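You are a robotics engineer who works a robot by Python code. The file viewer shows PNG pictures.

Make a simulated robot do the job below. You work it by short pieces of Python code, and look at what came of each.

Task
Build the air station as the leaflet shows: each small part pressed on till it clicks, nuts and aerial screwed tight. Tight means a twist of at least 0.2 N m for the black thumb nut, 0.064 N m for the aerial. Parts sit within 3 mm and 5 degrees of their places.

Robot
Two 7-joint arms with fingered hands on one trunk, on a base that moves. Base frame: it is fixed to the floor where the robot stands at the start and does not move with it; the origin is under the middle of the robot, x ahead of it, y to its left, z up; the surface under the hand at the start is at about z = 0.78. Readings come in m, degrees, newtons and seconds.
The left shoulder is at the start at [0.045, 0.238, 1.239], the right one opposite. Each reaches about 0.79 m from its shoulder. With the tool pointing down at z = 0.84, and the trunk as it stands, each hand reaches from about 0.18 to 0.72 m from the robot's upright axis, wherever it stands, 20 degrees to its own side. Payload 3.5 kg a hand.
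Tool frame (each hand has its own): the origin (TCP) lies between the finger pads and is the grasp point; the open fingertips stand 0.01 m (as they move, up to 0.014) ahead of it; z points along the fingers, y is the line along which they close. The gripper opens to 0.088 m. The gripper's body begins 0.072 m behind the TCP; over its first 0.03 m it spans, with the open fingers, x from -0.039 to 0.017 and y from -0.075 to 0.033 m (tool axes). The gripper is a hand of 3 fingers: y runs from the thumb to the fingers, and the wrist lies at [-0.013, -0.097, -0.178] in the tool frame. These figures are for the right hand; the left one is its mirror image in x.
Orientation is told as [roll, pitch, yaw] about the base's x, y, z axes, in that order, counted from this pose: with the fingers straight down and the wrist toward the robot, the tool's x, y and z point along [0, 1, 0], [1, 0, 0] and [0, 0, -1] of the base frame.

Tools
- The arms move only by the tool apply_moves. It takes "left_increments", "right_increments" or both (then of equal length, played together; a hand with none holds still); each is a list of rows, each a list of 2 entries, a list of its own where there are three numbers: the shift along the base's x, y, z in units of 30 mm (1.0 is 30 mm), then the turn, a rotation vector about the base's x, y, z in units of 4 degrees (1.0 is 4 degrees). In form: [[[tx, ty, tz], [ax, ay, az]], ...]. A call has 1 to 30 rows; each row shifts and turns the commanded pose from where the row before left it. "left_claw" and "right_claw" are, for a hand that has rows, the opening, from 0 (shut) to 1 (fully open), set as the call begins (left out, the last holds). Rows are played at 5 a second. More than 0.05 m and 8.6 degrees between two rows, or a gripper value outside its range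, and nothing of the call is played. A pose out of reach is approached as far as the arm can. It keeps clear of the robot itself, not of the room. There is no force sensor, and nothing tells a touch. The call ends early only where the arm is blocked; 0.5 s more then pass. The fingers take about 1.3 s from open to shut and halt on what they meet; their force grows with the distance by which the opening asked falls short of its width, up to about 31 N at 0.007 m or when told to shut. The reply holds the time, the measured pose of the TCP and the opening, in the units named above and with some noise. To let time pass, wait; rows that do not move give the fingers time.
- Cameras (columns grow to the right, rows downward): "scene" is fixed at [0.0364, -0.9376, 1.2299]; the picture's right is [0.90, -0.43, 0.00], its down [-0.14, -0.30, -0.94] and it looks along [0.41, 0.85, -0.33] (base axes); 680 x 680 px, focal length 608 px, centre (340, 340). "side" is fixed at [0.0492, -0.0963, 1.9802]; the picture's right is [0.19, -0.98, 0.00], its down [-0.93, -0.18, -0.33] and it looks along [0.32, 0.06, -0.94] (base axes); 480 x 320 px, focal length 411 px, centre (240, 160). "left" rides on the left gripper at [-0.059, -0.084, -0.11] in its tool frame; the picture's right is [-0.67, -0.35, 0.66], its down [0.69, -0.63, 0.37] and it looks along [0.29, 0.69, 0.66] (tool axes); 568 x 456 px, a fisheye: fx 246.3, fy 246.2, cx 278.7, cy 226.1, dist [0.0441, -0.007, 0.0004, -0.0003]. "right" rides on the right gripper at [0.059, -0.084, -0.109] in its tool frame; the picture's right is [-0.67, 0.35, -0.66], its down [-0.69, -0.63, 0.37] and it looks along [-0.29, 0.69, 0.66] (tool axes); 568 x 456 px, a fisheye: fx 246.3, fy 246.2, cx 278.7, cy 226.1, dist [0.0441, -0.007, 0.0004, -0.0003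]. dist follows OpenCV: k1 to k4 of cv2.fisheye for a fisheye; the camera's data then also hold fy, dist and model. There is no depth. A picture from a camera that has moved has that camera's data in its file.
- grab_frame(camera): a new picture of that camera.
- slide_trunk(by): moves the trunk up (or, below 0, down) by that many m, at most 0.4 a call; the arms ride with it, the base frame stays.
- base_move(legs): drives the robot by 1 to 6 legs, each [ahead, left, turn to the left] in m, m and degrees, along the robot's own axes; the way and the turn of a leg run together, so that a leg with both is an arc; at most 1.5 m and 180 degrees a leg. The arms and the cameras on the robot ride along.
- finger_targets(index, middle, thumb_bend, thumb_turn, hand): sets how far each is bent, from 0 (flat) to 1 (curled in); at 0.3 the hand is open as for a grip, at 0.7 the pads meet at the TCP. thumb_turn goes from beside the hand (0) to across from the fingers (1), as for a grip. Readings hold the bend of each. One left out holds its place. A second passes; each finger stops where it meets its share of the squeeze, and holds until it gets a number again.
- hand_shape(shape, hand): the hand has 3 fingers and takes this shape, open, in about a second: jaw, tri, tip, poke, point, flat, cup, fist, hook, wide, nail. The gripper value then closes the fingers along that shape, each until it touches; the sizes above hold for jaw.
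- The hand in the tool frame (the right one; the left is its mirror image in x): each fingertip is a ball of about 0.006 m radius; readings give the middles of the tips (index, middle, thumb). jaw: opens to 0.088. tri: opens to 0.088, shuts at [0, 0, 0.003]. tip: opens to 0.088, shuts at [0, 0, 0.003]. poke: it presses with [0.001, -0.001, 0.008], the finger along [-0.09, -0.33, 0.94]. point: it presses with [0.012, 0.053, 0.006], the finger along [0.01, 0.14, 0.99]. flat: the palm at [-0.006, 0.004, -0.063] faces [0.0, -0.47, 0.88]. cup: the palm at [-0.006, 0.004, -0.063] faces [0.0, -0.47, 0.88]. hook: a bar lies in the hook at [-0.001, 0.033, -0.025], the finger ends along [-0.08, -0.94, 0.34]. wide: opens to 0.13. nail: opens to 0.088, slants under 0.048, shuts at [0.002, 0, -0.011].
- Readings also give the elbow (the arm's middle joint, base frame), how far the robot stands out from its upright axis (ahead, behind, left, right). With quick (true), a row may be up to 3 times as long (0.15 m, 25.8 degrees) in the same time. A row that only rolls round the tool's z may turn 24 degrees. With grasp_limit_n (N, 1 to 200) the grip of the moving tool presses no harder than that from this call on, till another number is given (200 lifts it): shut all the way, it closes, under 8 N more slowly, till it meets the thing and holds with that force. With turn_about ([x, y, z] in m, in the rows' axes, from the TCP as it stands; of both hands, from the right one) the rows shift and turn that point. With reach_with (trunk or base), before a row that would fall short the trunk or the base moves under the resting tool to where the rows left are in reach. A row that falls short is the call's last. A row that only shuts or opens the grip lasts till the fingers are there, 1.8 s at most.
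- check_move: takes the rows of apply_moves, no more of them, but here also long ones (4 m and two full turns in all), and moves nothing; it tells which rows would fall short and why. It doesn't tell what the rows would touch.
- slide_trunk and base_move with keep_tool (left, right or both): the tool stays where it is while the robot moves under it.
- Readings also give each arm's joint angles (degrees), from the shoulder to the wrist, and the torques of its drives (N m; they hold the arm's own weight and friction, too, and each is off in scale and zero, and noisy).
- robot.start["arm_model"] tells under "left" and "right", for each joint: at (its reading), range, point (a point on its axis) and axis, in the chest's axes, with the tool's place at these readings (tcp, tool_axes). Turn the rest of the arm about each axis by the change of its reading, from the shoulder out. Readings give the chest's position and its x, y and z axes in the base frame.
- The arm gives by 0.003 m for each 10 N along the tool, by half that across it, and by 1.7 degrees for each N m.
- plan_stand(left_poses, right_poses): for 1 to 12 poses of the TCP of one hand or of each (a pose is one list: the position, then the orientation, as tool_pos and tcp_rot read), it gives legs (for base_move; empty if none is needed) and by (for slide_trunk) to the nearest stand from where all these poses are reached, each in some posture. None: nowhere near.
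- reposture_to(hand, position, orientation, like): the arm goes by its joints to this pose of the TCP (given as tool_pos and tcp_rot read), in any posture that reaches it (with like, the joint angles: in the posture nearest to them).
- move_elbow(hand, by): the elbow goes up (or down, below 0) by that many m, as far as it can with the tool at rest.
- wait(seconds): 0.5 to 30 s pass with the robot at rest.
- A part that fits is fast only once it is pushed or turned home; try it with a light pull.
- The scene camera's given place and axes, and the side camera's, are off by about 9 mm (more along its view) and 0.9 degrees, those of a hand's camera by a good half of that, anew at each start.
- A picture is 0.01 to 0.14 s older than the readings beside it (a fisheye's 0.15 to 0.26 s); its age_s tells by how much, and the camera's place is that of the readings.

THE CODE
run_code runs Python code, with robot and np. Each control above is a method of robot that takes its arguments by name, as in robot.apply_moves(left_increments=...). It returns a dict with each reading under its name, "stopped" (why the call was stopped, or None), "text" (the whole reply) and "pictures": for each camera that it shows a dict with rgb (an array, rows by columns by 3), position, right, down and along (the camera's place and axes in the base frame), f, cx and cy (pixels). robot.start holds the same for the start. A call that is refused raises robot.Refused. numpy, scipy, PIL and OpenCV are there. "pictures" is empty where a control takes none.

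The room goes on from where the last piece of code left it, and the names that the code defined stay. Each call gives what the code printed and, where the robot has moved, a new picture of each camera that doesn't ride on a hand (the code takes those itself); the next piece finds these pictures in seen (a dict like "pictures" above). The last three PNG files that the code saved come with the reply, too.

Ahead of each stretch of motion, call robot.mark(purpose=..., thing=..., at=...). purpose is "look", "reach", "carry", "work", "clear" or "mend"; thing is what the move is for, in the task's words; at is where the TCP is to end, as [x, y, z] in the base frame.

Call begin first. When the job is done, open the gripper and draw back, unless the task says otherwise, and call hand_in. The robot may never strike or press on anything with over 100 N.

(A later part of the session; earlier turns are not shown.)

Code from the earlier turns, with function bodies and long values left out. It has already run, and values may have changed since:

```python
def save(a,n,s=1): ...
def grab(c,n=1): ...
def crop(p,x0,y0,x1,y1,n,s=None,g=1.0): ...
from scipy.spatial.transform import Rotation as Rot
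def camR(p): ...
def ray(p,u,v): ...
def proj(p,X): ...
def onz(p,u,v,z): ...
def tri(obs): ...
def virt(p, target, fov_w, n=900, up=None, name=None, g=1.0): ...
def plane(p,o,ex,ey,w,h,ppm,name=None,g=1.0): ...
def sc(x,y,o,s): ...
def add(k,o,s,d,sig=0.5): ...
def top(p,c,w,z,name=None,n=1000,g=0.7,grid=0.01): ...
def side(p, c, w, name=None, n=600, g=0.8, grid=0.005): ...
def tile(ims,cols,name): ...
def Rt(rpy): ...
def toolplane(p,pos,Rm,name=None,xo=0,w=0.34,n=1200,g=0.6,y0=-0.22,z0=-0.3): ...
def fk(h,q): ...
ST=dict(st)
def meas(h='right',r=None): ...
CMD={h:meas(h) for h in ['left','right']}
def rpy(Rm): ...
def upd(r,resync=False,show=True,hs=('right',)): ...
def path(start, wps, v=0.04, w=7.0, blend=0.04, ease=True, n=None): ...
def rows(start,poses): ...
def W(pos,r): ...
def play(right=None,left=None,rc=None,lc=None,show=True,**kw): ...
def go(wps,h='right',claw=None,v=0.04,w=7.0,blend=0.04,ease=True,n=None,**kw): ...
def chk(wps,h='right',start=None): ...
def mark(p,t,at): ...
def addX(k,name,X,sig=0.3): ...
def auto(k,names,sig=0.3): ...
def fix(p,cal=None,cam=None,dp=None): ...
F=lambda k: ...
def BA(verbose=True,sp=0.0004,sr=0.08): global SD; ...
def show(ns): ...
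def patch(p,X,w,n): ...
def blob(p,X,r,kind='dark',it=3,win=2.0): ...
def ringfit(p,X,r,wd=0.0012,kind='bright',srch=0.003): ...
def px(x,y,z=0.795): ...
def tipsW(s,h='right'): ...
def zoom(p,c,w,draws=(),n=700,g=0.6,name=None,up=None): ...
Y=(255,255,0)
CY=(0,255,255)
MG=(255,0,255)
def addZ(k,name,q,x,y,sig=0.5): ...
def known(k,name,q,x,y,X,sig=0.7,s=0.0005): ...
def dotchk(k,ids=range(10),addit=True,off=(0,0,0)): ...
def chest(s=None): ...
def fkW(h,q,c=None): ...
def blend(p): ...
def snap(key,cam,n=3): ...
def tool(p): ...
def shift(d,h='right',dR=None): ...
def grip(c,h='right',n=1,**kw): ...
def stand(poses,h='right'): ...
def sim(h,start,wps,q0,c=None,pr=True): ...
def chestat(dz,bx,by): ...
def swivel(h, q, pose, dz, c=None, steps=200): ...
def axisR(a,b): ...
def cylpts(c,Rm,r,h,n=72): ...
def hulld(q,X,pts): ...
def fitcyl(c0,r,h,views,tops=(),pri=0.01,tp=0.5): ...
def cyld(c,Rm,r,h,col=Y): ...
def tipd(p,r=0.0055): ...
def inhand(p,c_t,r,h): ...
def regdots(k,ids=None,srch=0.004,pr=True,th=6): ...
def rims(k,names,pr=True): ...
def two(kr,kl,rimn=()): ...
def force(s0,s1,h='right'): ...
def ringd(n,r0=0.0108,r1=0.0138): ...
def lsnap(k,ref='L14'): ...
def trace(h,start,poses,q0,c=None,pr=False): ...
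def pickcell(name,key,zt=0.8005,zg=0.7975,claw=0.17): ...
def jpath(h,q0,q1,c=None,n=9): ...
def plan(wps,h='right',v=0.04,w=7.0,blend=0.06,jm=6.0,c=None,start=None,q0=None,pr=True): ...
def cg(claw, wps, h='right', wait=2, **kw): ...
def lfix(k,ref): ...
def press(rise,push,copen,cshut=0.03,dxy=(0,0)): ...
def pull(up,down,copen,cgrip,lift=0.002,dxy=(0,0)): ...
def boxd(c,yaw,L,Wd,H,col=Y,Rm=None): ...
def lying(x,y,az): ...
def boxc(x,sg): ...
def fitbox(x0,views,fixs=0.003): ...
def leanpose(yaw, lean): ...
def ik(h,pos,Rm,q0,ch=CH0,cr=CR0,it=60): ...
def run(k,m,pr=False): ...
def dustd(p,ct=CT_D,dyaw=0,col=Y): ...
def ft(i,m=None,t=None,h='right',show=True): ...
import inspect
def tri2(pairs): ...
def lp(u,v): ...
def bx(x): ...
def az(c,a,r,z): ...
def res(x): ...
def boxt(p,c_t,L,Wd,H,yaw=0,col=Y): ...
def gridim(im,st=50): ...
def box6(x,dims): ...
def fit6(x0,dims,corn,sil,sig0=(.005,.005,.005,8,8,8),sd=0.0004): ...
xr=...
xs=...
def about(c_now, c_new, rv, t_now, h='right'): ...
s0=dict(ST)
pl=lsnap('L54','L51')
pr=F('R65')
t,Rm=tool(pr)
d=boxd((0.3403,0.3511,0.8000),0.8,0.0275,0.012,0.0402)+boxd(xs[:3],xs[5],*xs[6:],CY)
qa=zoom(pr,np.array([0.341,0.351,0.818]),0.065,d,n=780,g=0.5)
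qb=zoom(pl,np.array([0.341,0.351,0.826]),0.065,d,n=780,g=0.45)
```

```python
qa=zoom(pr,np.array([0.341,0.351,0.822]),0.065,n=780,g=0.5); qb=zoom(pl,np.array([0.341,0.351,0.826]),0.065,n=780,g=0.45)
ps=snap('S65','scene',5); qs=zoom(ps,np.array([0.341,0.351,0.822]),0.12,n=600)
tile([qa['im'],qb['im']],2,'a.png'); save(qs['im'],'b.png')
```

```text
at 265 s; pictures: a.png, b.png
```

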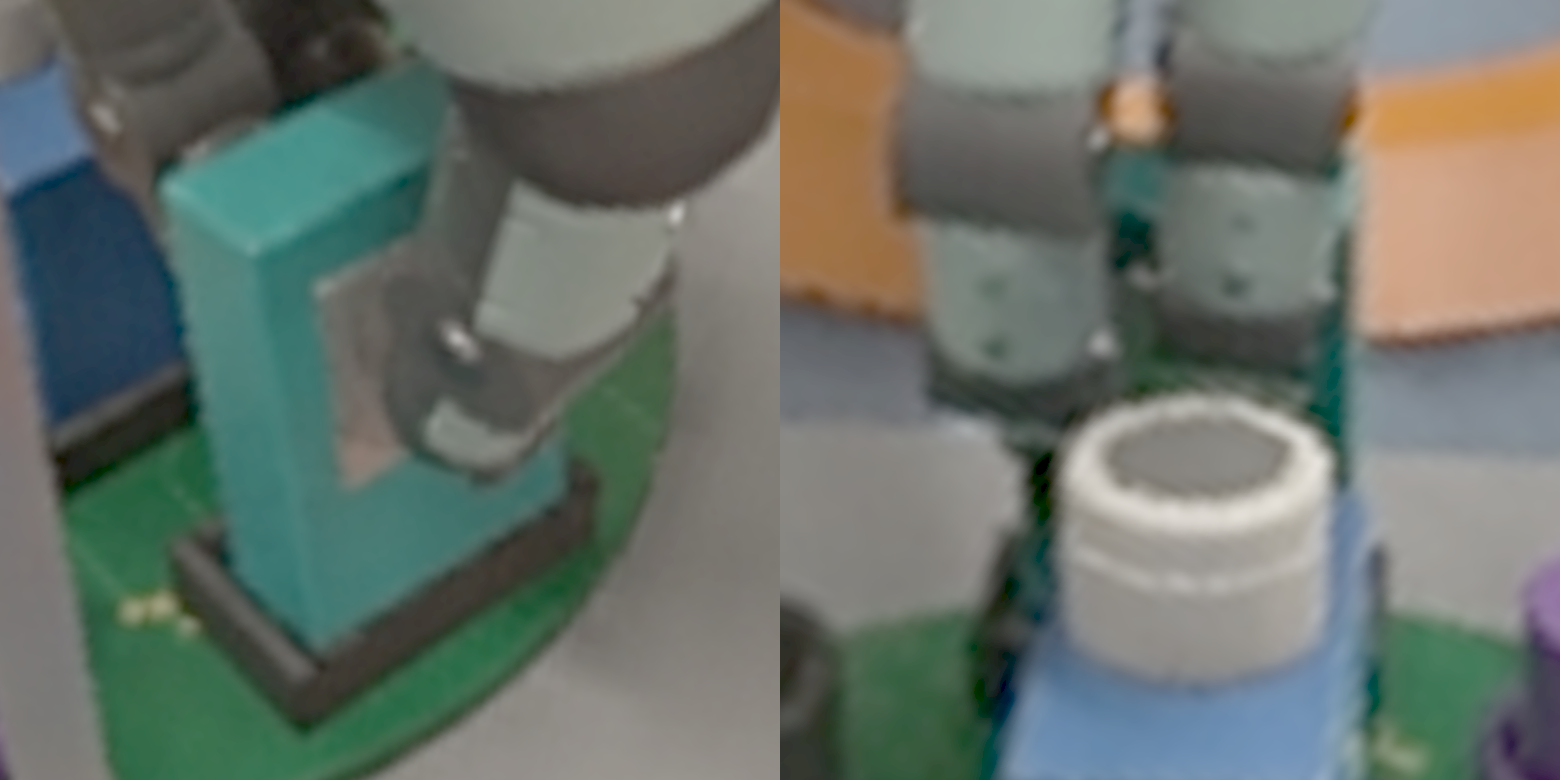

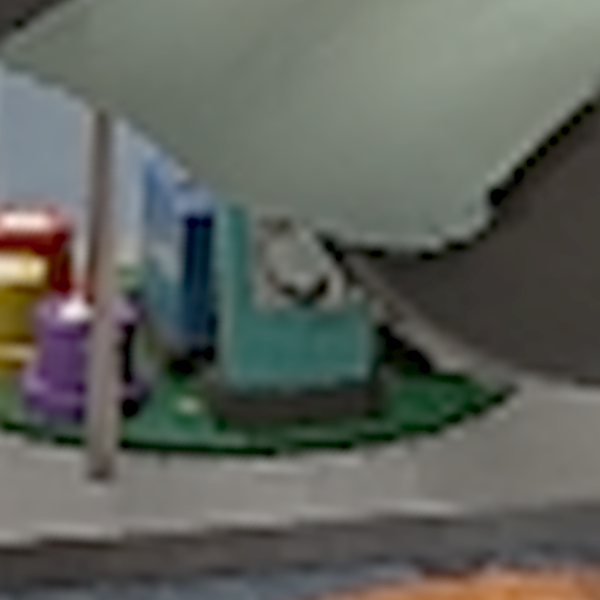

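```python
xr=fit6([0.340,0.350,0.805,-7,0,0],(0.0275,0.012,0.0402),[(qa,[(160,178),(255,262),(318,655),(566,492)])],
  [(qa,[(183,330),(212,470),(230,550),(290,112),(400,66),(440,578),(567,450)]),(qb,[(578,200),(575,400),(572,480),(246,500),(355,152)])],sig0=(.005,.005,.005,15,8,8),sd=0.0002)
xs2=fit6([0.3402,0.3511,0.7993,0,0,1],xs[6:],[(qa,[(168,545),(303,690),(303,728),(598,478),(594,540)])],[(qa,[(240,664),(450,634),(540,572)]),(qb,[(205,590),(193,670),(606,570),(605,640)])],sig0=(.005,.005,.0005,.1,.1,3),sd=0.0002)
dr=boxd(xr[:3],0,*xr[6:],Y,Rot.from_rotvec(np.radians(xr[3:6])).as_matrix())+boxd(xs2[:3],xs2[5],*xs2[6:],CY)
tile([zoom(pr,np.array([0.341,0.351,0.822]),0.065,dr,n=780,g=0.5)['im'],zoom(pl,np.array([0.341,0.351,0.826]),0.065,dr,n=780,g=0.45)['im']],2,'a.png'); print(t,ST['right_fingertips'],ST['right_gripper_width'])
```

```text
[  0.3394   0.3472   0.807  -11.3891   1.0938   0.8556   0.0274   0.0121   0.0401] [-1.8  2.4 -1.6 -2.5  1.1  0.2 -0.4  0.7 -0.5  0.  -0.1  2.6 -0.1 -0.   2.1  1.9  0.4 -0.8 -2.3 -2.6 -0.1 -0.6  0.4 -0.3  0.1  0.1 -0.3  0.5 -0.3]
[0.3398 0.3502 0.7997 0.0019 0.0055 0.5369 0.034  0.0188 0.008 ] [-0.4 -0.  -0.6 -1.4  0.   1.9  0.1  0.4 -0.4 -0.7 -1.6 -0.3 -0.1 -1.2  0.3  0.1  1.1 -0.1 -0.2  0.7  0.   0.1 -0.2 -0.6 -0.1 -0.6]
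[0.3389 0.3516 0.8364] [[0.0053, 0.01, 0.0037], [-0.0091, 0.0116, 0.0037], [0.0008, -0.0117, 0.0025]] 0.0086
at 265 s; pictures: a.png
```

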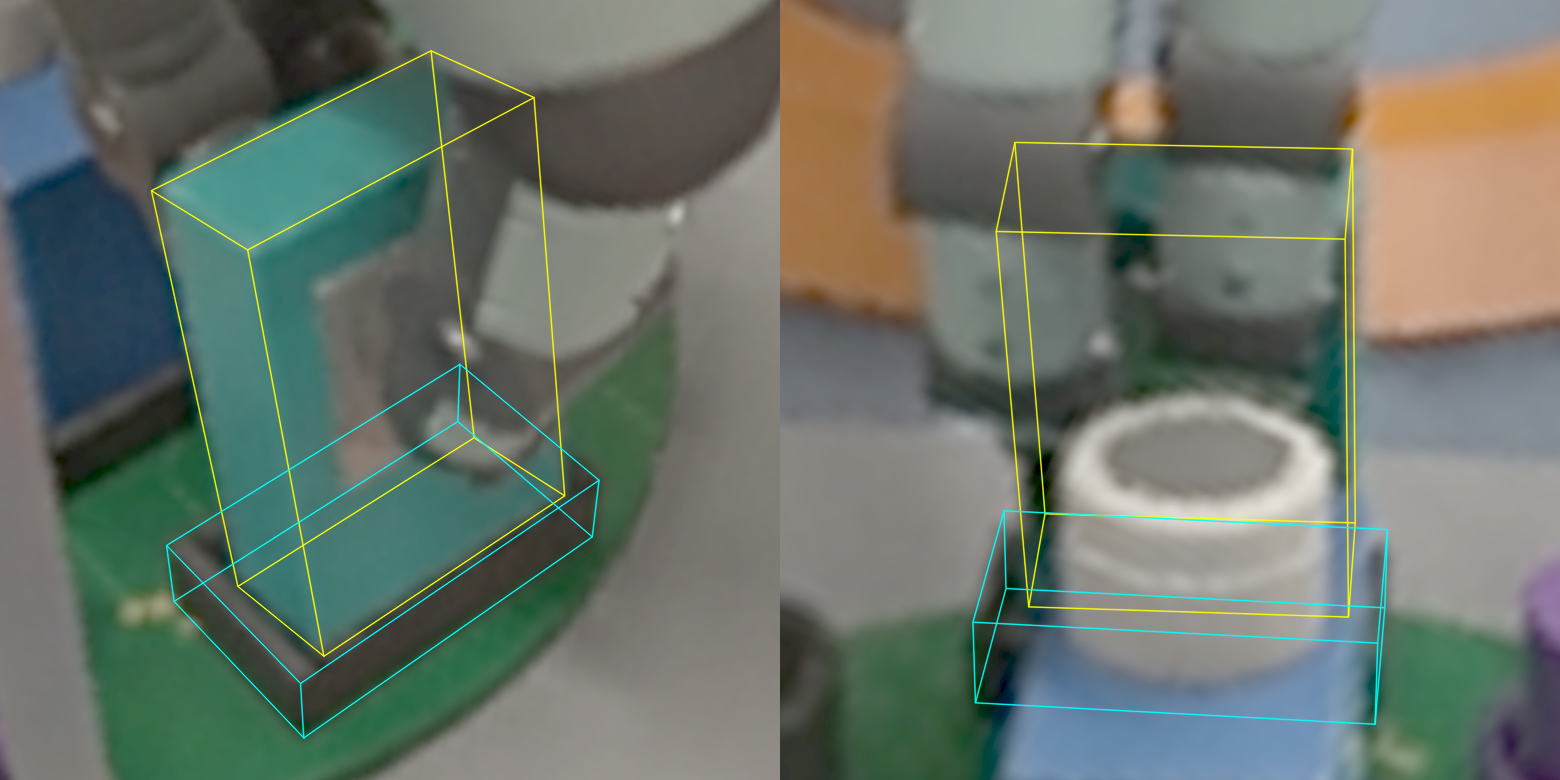

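```python
mark('mend','radio module',CMD['right'][0])
w2=about(xr[:3],(0.3398,0.3503,0.8110),(9.0,-1.0,0),t)
go([shift([0,0,0.003]),w2],v=0.003,w=2.5,blend=0.002); print(ST['right_bend'],ST['right_fingertips'])
snap('R66','right'); pl=lsnap('L55','L51'); pr=F('R66'); t,Rm=tool(pr)
qa=zoom(pr,np.array([0.341,0.351,0.824]),0.065,n=780,g=0.5); qb=zoom(pl,np.array([0.341,0.351,0.828]),0.065,n=780,g=0.45)
tile([qa['im'],qb['im']],2,'a.png')
```

```text
t266.7 right [0.3383 0.3487 0.839 ] [ -4.  -11.1  86.4] err mm [-1.5 -1.9 -0.2] w 0.0086 q [59, 10, -62, 96, 65, -64, 15] el [0.28, -0.06, 0.95]
[0.66, 0.64, 0.66, 1.0] [[0.0053, 0.01, 0.0037], [-0.0091, 0.0116, 0.0037], [0.0008, -0.0117, 0.0025]]
at 267 s; pictures: scene, side, a.png
```

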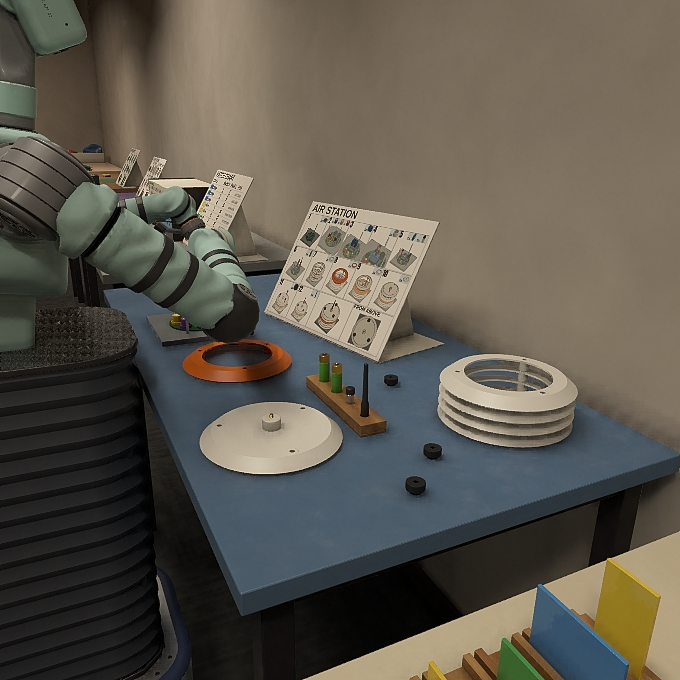

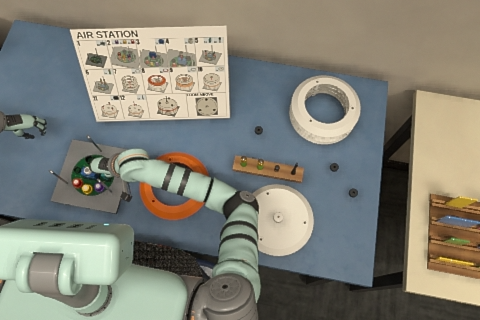

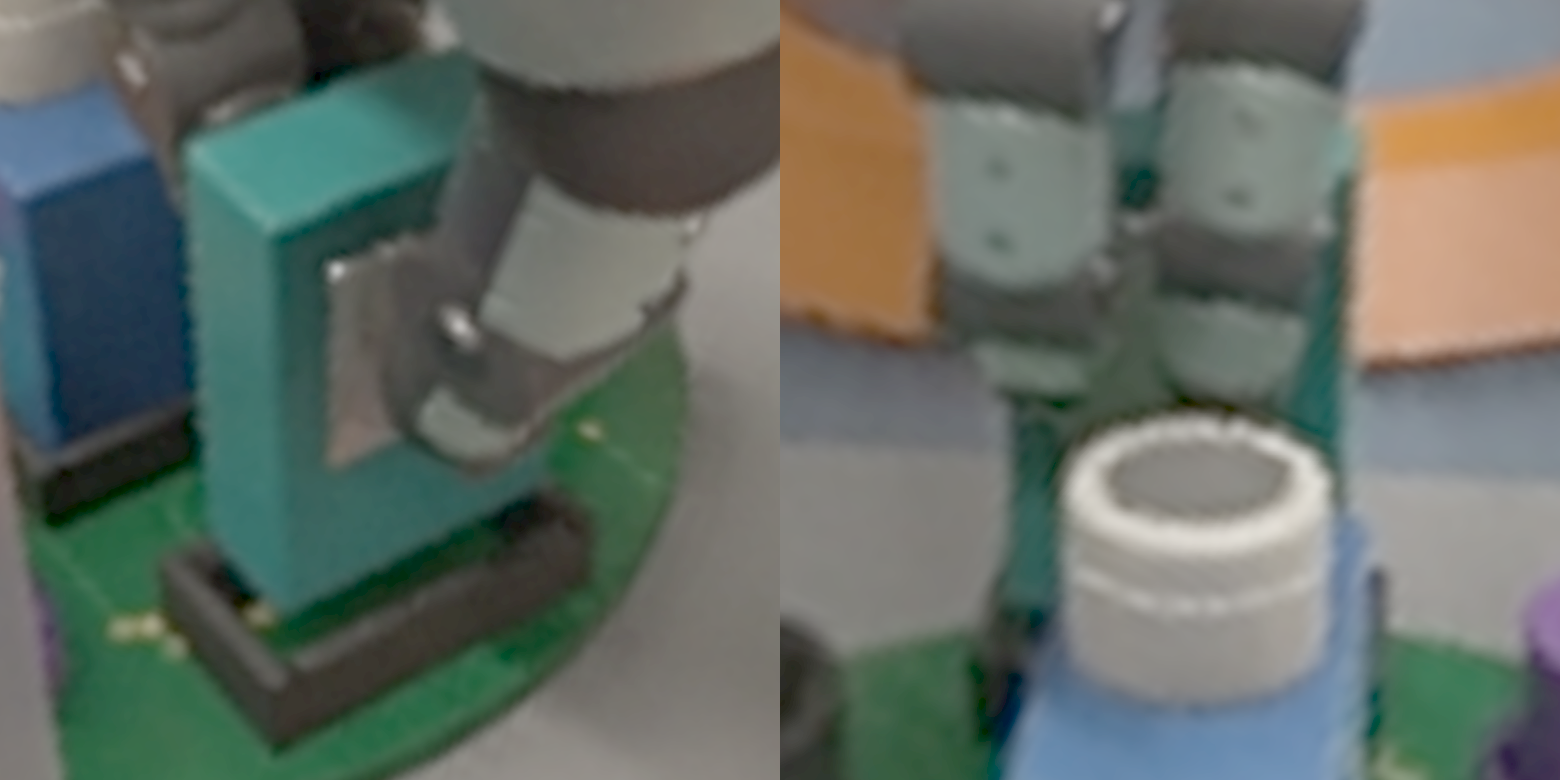

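```python
xr=fit6([0.340,0.350,0.811,0,0,0],(0.0275,0.012,0.0402),[(qa,[(184,147),(277,240),(284,620),(212,536),(545,482)])],
  [(qa,[(192,280),(204,440),(300,102),(430,54),(400,558),(490,511),(549,455)]),(qb,[(572,180),(567,350),(562,500),(231,440),(229,540),(355,108)])],sig0=(.005,.005,.005,15,8,8),sd=0.0002)
xs2=fit6([0.3402,0.3511,0.7993,0,0,1],xs2[6:],[(qa,[(160,556),(274,692),(275,750),(592,520),(588,578)])],[(qa,[(215,675),(430,665),(530,610),(570,498)]),(qb,[(205,620),(193,690),(606,590),(605,660)])],sig0=(.005,.005,.0005,.1,.1,3),sd=0.0002)
dr=boxd(xr[:3],0,*xr[6:],Y,Rot.from_rotvec(np.radians(xr[3:6])).as_matrix())+boxd(xs2[:3],xs2[5],*xs2[6:],CY)+boxd(xs2[:3]+[0,0,xs2[8]],xs2[5],0.0275,0.012,0,MG)
tile([zoom(pr,np.array([0.341,0.351,0.824]),0.065,dr,n=780,g=0.5)['im'],zoom(pl,np.array([0.341,0.351,0.828]),0.065,dr,n=780,g=0.45)['im']],2,'a.png'); print(t)
```

```text
[ 0.3403  0.3517  0.8104  2.4339 -0.7368  1.3043  0.0274  0.0121  0.0402] [ 0.1  0.6  0.3 -1.7  1.1 -0.2 -0.3 -0.4 -0.4  0.1  0.4  0.   0.7 -0.3 -0.5 -0.1  1.1 -1.3 -0.5 -0.1 -1.  -0.3 -0.   0.1  0.3 -0.1  0.2 -0.1  0.2
 -0.3  0.3 -0.2]
[ 0.3397  0.3513  0.7997  0.0024 -0.0051  0.6876  0.034   0.0188  0.0079] [-0.9  0.   0.  -1.1  0.5  0.1 -0.2 -0.5 -0.5  0.5 -1.  -0.4 -0.4  0.5 -1.1  0.4 -0.   0.8 -0.1  0.   0.7  0.  -0.1 -0.1 -0.  -0.2 -0.6]
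[0.3387 0.3498 0.8398]
at 267 s; pictures: a.png
```

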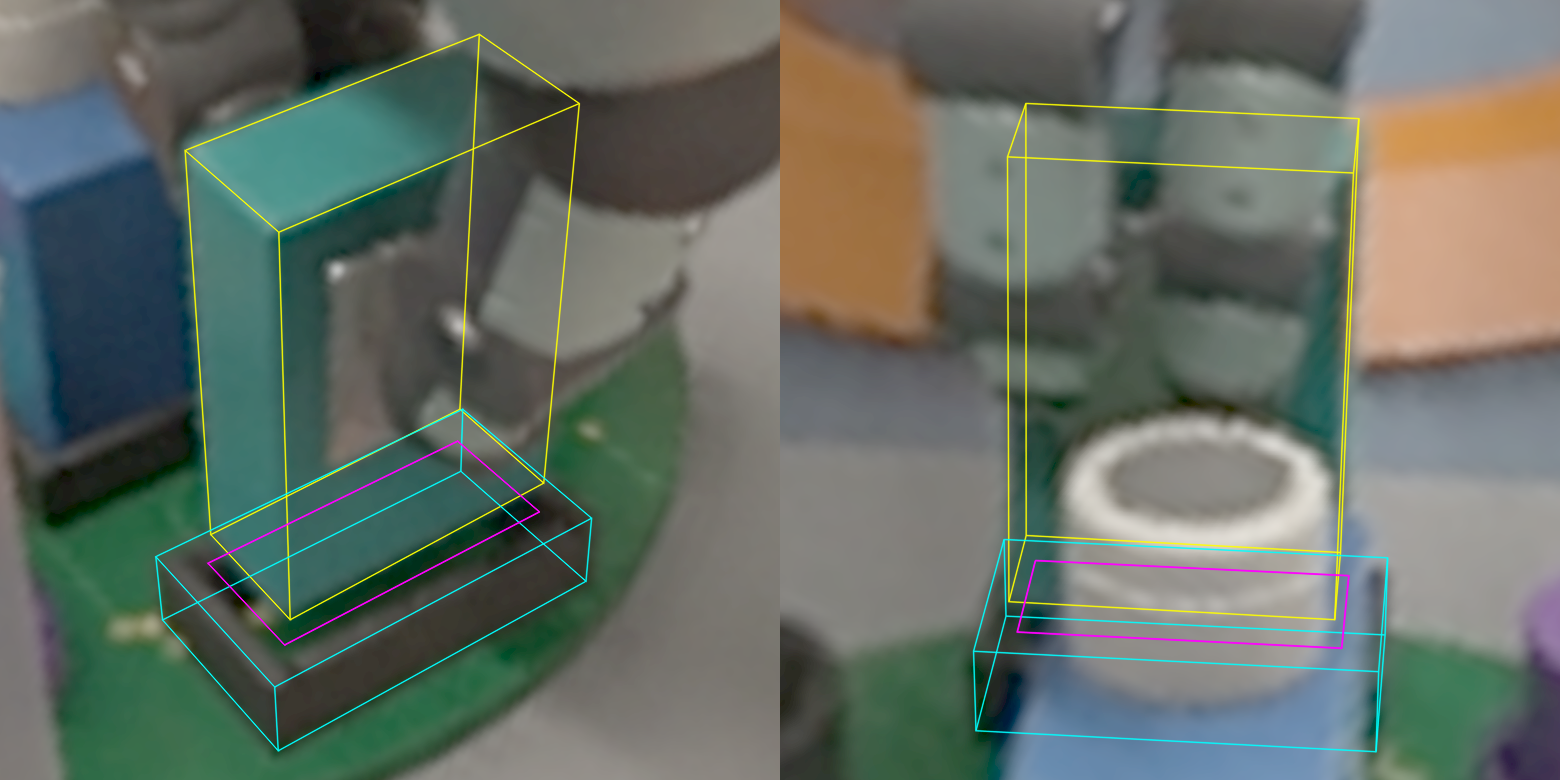

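```python
mark('carry','radio module',CMD['right'][0]-[0,0,0.01])
s0=dict(ST)
go([about(xr[:3],(0.3398,0.3516,0.8052),(-2.0,0.5,-0.5),t)],v=0.002,w=2); print(force(s0,ST).round(1),ST['right_bend'])
snap('R67','right'); pl=lsnap('L56','L51'); pr=F('R67'); t,Rm=tool(pr)
dr=boxd((0.3398,0.3516,0.8052),0.7,*xr[6:],Y)+boxd(xs2[:3],xs2[5],*xs2[6:],CY)
tile([zoom(pr,np.array([0.341,0.351,0.822]),0.065,dr,n=780,g=0.5)['im'],zoom(pl,np.array([0.341,0.351,0.826]),0.065,dr,n=780,g=0.45)['im']],2,'a.png'); print(t)
```

```text
t267.9 right [0.3396 0.3509 0.8344] [-3.8 -9.3 85.7] err mm [ 0.1 -0.7  0.4] w 0.0086 q [60, 9, -63, 95, 65, -66, 17] el [0.28, -0.06, 0.95]
[ 0.  -1.8  1.5] [0.66, 0.64, 0.66, 1.0]
[0.3397 0.3511 0.835 ]
at 268 s; pictures: scene, side, a.png
```

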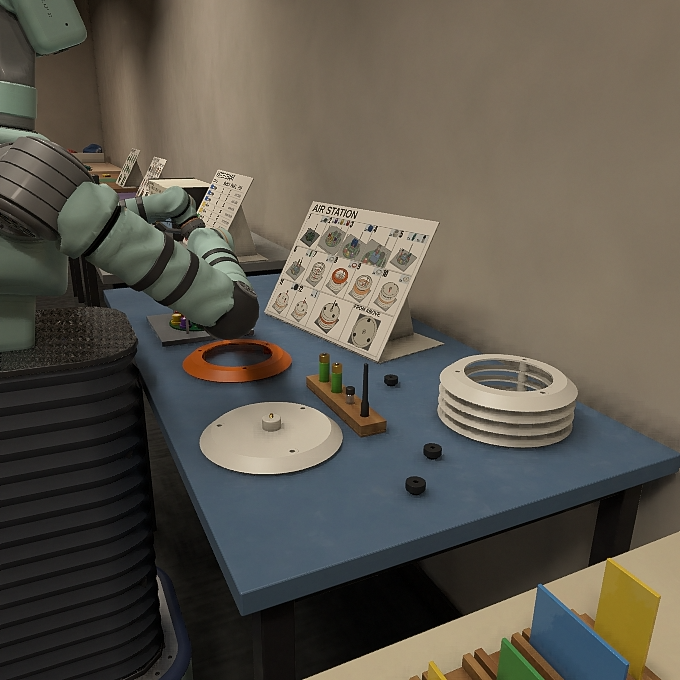

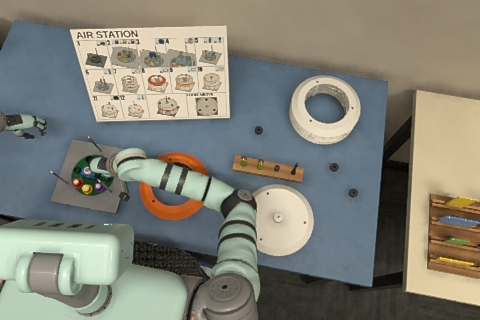

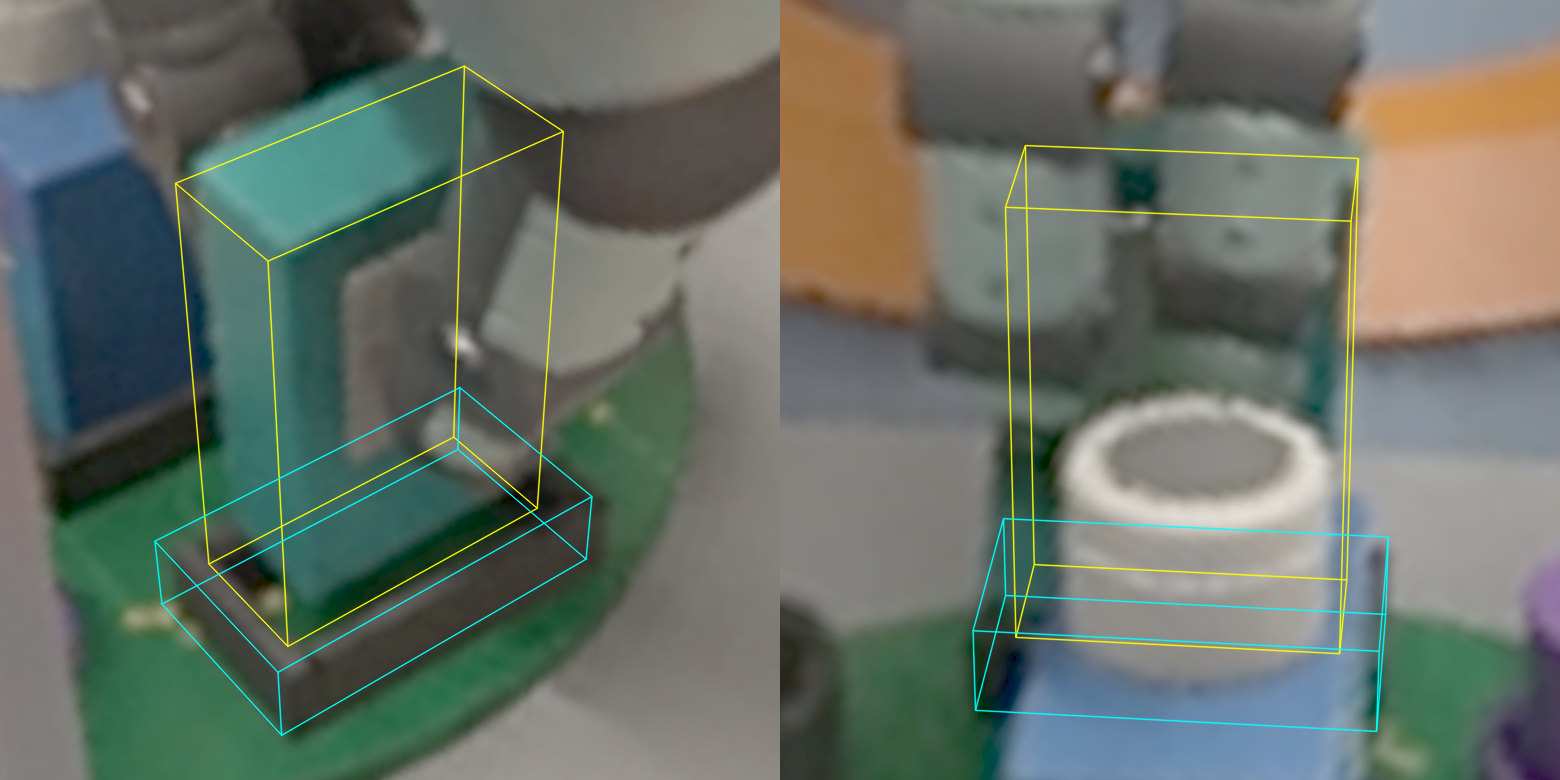

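```python
upd(robot.wait(seconds=0.5)); print(force(s0,ST).round(1))
snap('R67','right'); pl=lsnap('L56','L51'); pr=F('R67'); t,Rm=tool(pr)
qa=zoom(pr,np.array([0.341,0.351,0.822]),0.065,n=780,g=0.5); qb=zoom(pl,np.array([0.341,0.351,0.826]),0.065,n=780,g=0.45)
tile([qa['im'],qb['im']],2,'a.png'); print(t)
```

```text
t268.4 right [0.3397 0.3507 0.8344] [-3.8 -9.3 85.7] err mm [ 0.2 -0.9  0.4] w 0.0086 q [60, 9, -63, 95, 65, -66, 17] el [0.28, -0.06, 0.95]
[-0.6 -2.9  2.7]
[0.3398 0.3509 0.8349]
at 268 s; pictures: scene, side, a.png
```

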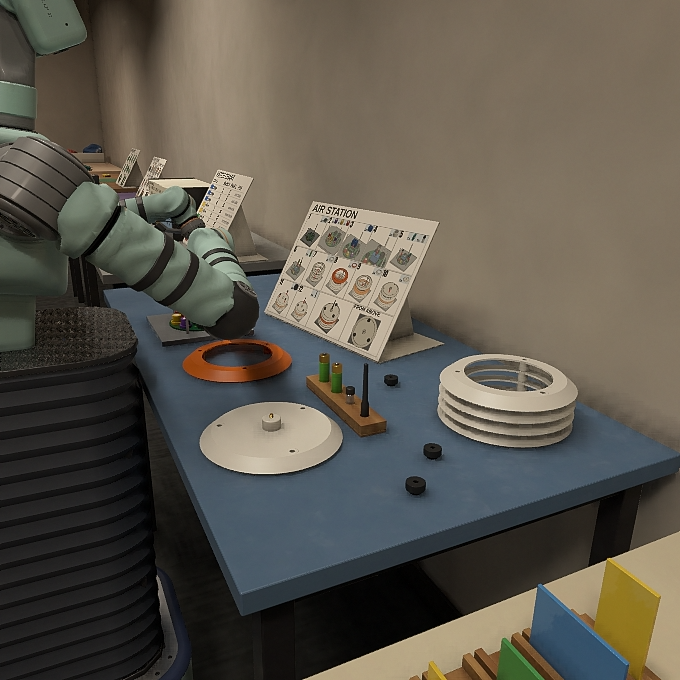

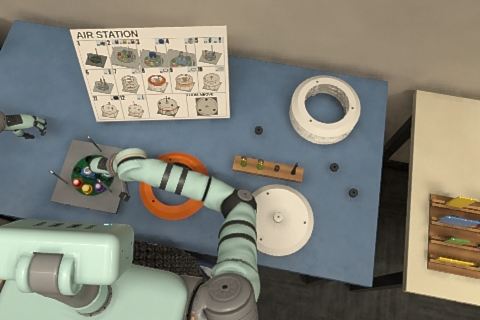

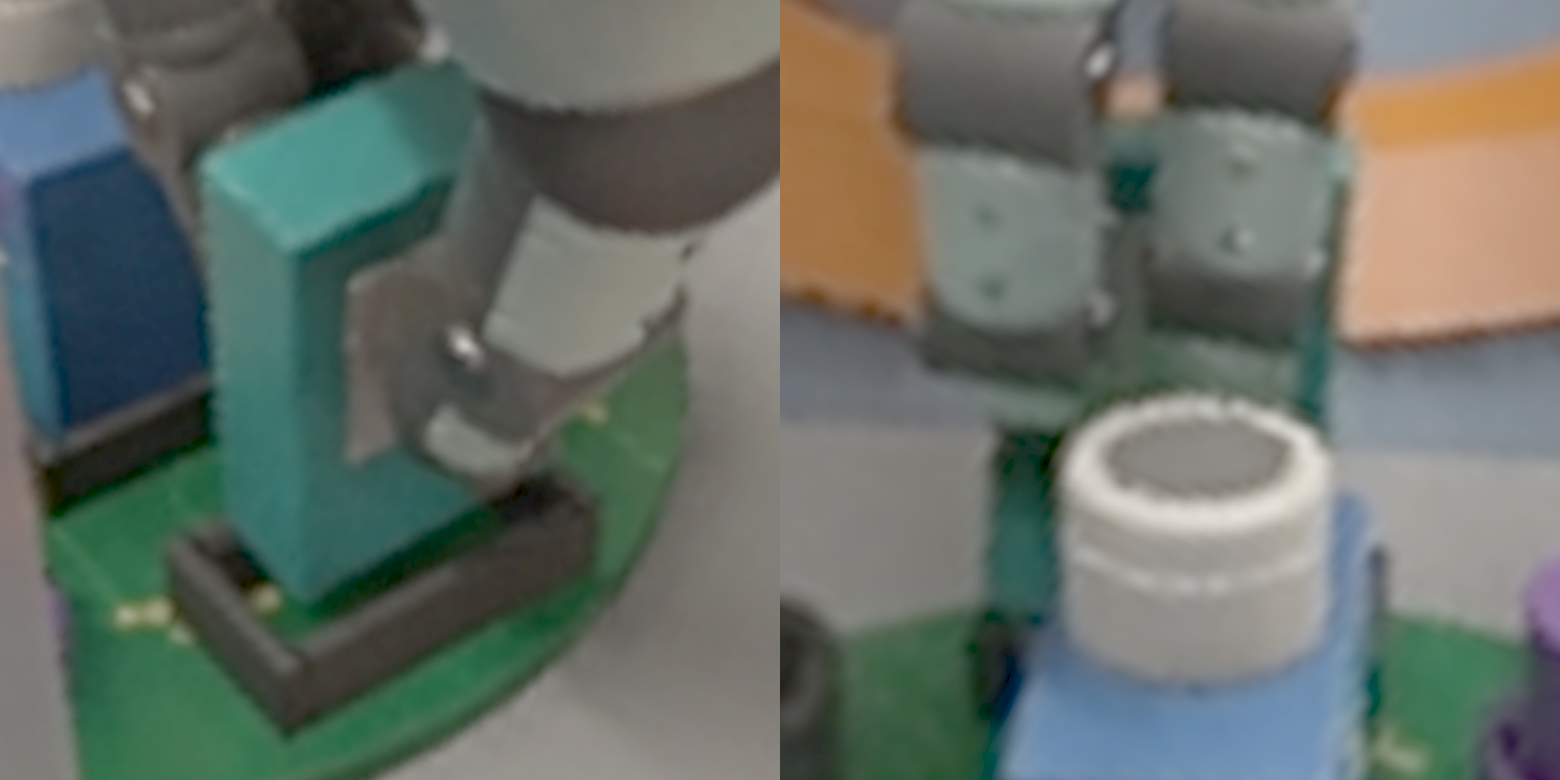

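```python
xr=fit6([0.341,0.352,0.808,3,-2,0],(0.0274,0.0121,0.0402),[(qa,[(198,160),(296,255),(308,606),(229,520)])],
  [(qa,[(208,280),(221,440),(310,105),(430,60),(400,553),(480,502)]),(qb,[(563,200),(556,330),(550,420),(210,470),(205,580),(350,122)])],sig0=(.005,.005,.005,15,8,8),sd=0.0002)
xs2=fit6([0.3402,0.3511,0.7993,0,0,1],xs2[6:],[(qa,[(166,545),(287,676),(288,737),(598,503),(595,562)])],[(qa,[(225,664),(440,650),(540,594),(578,483)]),(qb,[(192,640),(193,690),(606,570),(605,640)])],sig0=(.005,.005,.0005,.1,.1,3),sd=0.0002)
dr=boxd(xr[:3],0,*xr[6:],Y,Rot.from_rotvec(np.radians(xr[3:6])).as_matrix())+boxd(xs2[:3],xs2[5],*xs2[6:],CY)+boxd(xs2[:3]+[0,0,xs2[8]],xs2[5],0.0275,0.012,0,MG)
tile([zoom(pr,np.array([0.341,0.351,0.822]),0.065,dr,n=780,g=0.5)['im'],zoom(pl,np.array([0.341,0.351,0.826]),0.065,dr,n=780,g=0.45)['im']],2,'a.png'); print(t,ST['right_fingertips'])
save(top(F('R62'),(0.341,0.351),0.06,z=0.8075,ppm=12000) if False else zoom(F('R62'),np.array([0.341,0.351,0.805]),0.06,n=700)['im'],'b.png')
```

```text
[ 0.3423  0.353   0.8079  4.3648 -2.3515  1.1178  0.0273  0.012   0.0401] [-0.3  0.5 -0.7 -1.  -0.9  0.6 -1.1  0.4 -0.9 -1.3  2.  -0.7  0.2 -1.   0.4  1.2  1.4 -0.6 -0.1 -1.6  0.3  0.2 -0.   0.1 -0.   0.1 -0.6 -0.3 -0.6]
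[0.3399 0.3504 0.7998 0.0004 0.0055 0.3525 0.034  0.0187 0.0079] [-0.8 -0.2 -0.6 -0.  -0.1  0.3  0.4 -0.4 -0.2  0.3 -1.1 -0.4 -0.1 -0.1 -0.1  0.1  0.3  1.4 -0.1 -0.1  1.   0.   0.1 -0.2 -0.1 -0.2 -0.3]
[0.3398 0.3509 0.8349] [[0.0053, 0.01, 0.0037], [-0.0091, 0.0116, 0.0037], [0.0008, -0.0117, 0.0025]]
at 268 s; pictures: a.png, b.png
```

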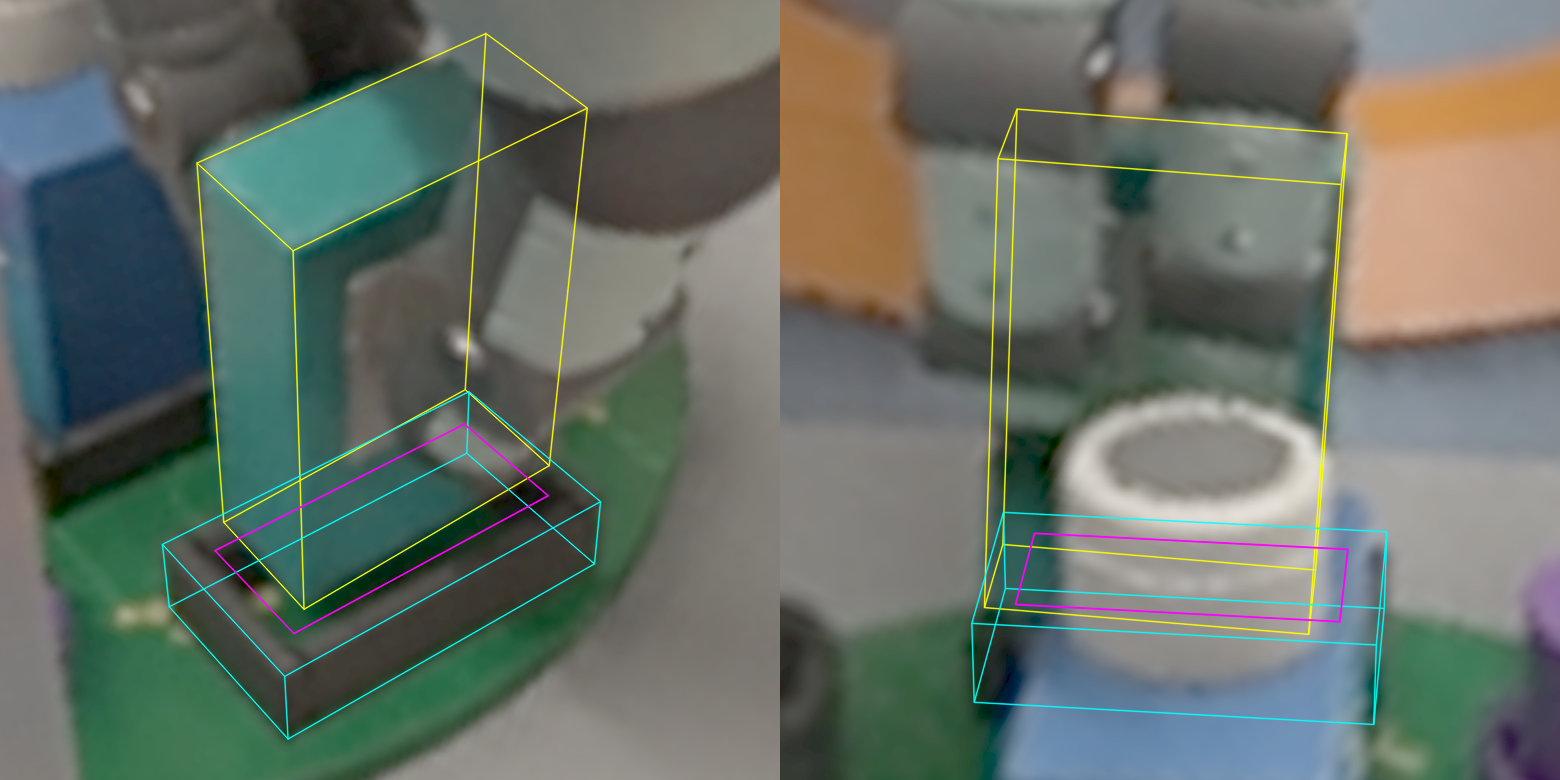

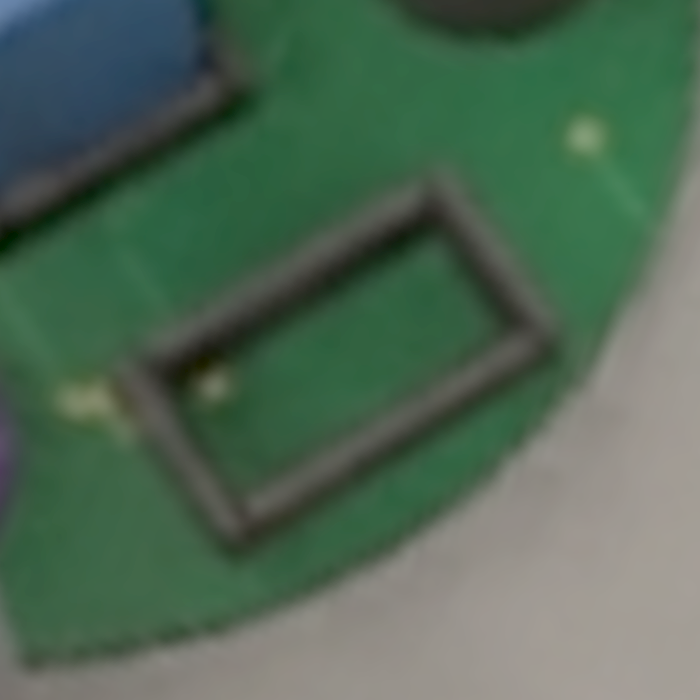

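```python
mark('mend','radio module',CMD['right'][0]+[-0.003,-0.003,0])
go([shift([-0.0030,-0.0032,-0.0003])]*1,v=0.001); print(force(s0,ST).round(1))
snap('R68','right'); pl=lsnap('L57','L51'); pr=F('R68'); t,Rm=tool(pr)
dr=boxd(xs2[:3]+[0,0,xs2[8]],xs2[5],0.0275,0.012,0.040,Y)+boxd(xs2[:3],xs2[5],*xs2[6:],CY)
qa=zoom(pr,np.array([0.341,0.351,0.822]),0.065,dr,n=780,g=0.5); qb=zoom(pl,np.array([0.341,0.351,0.826]),0.065,dr,n=780,g=0.45)
tile([qa['im'],qb['im']],2,'a.png'); print(t)
```

```text
t269.9 right [0.3364 0.3473 0.8349] [-3.8 -9.3 85.7] err mm [-0.1 -1.1  1.2] w 0.0086 q [59, 9, -63, 96, 64, -66, 17] el [0.28, -0.06, 0.95]
[ 0.9 -0.5  1.2]
[0.3354 0.3476 0.8349]
at 270 s; pictures: scene, side, a.png
```

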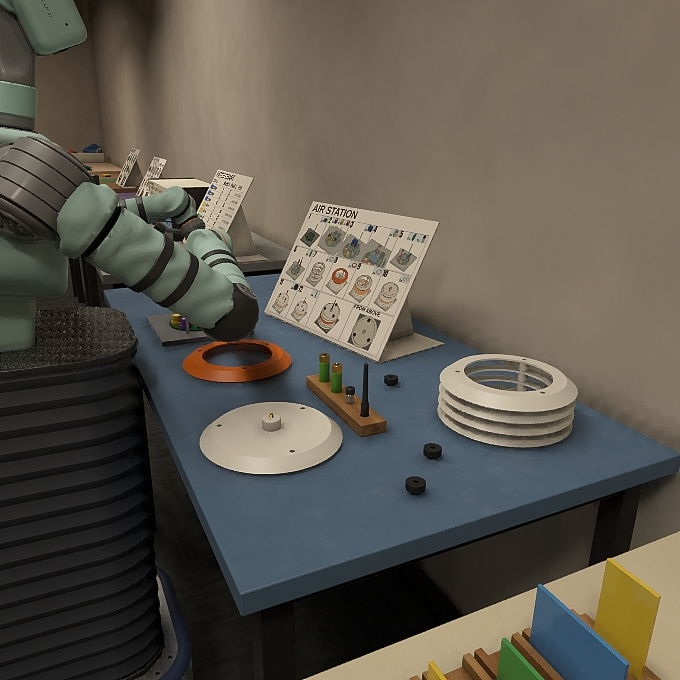

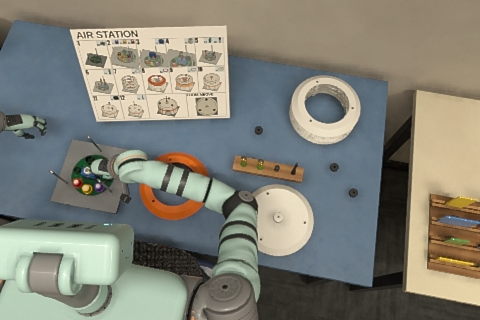

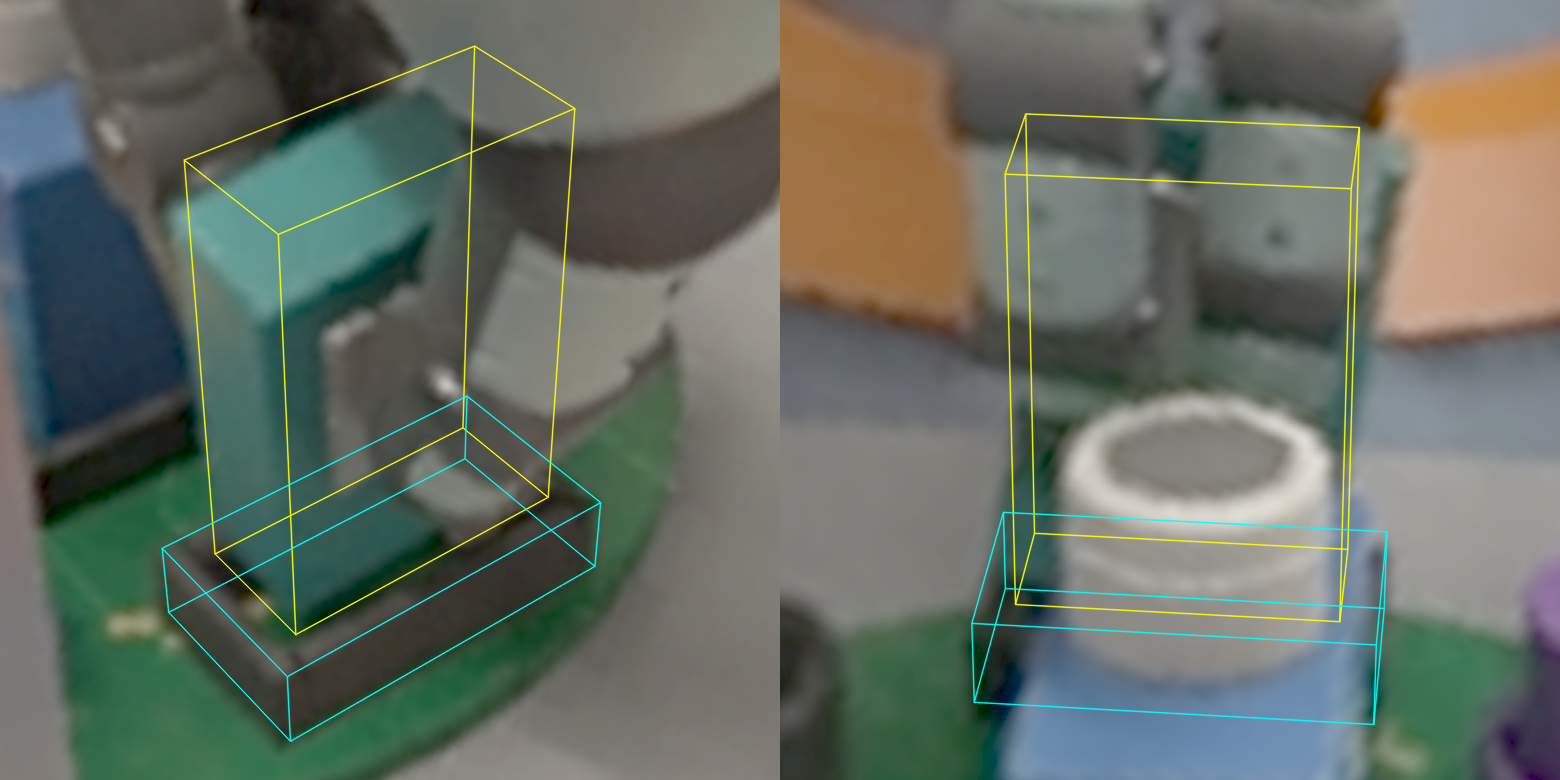

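```python
def gos(wps,settle=2,h='right',claw=None,wait=0,**kw):
    s=[CMD[h]]*wait+path(CMD[h],wps,**kw); s=s+[s[-1]]*settle
    return play(right=s,rc=claw) if h=='right' else play(left=s,lc=claw)
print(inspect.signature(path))
gos([shift([0.0015,0.0015,0.0045],dR=(-6,5,0))],claw=0.075,wait=2,v=0.002,w=2.5); print(ST['right_bend'],ST['right_fingertips'])
snap('R69','right'); pl=lsnap('L58','L51'); pr=F('R69'); t,Rm=tool(pr)
qa=zoom(pr,np.array([0.341,0.351,0.824]),0.065,n=780,g=0.5); qb=zoom(pl,np.array([0.341,0.351,0.828]),0.065,n=780,g=0.45)
tile([qa['im'],qb['im']],2,'a.png'); print(t)
```

```text
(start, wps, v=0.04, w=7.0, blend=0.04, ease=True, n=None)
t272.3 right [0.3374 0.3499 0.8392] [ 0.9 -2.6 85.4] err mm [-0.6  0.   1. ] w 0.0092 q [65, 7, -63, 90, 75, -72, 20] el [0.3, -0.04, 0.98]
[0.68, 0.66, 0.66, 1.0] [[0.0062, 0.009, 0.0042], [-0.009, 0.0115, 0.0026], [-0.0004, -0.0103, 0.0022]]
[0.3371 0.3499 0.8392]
at 272 s; pictures: scene, side, a.png
```

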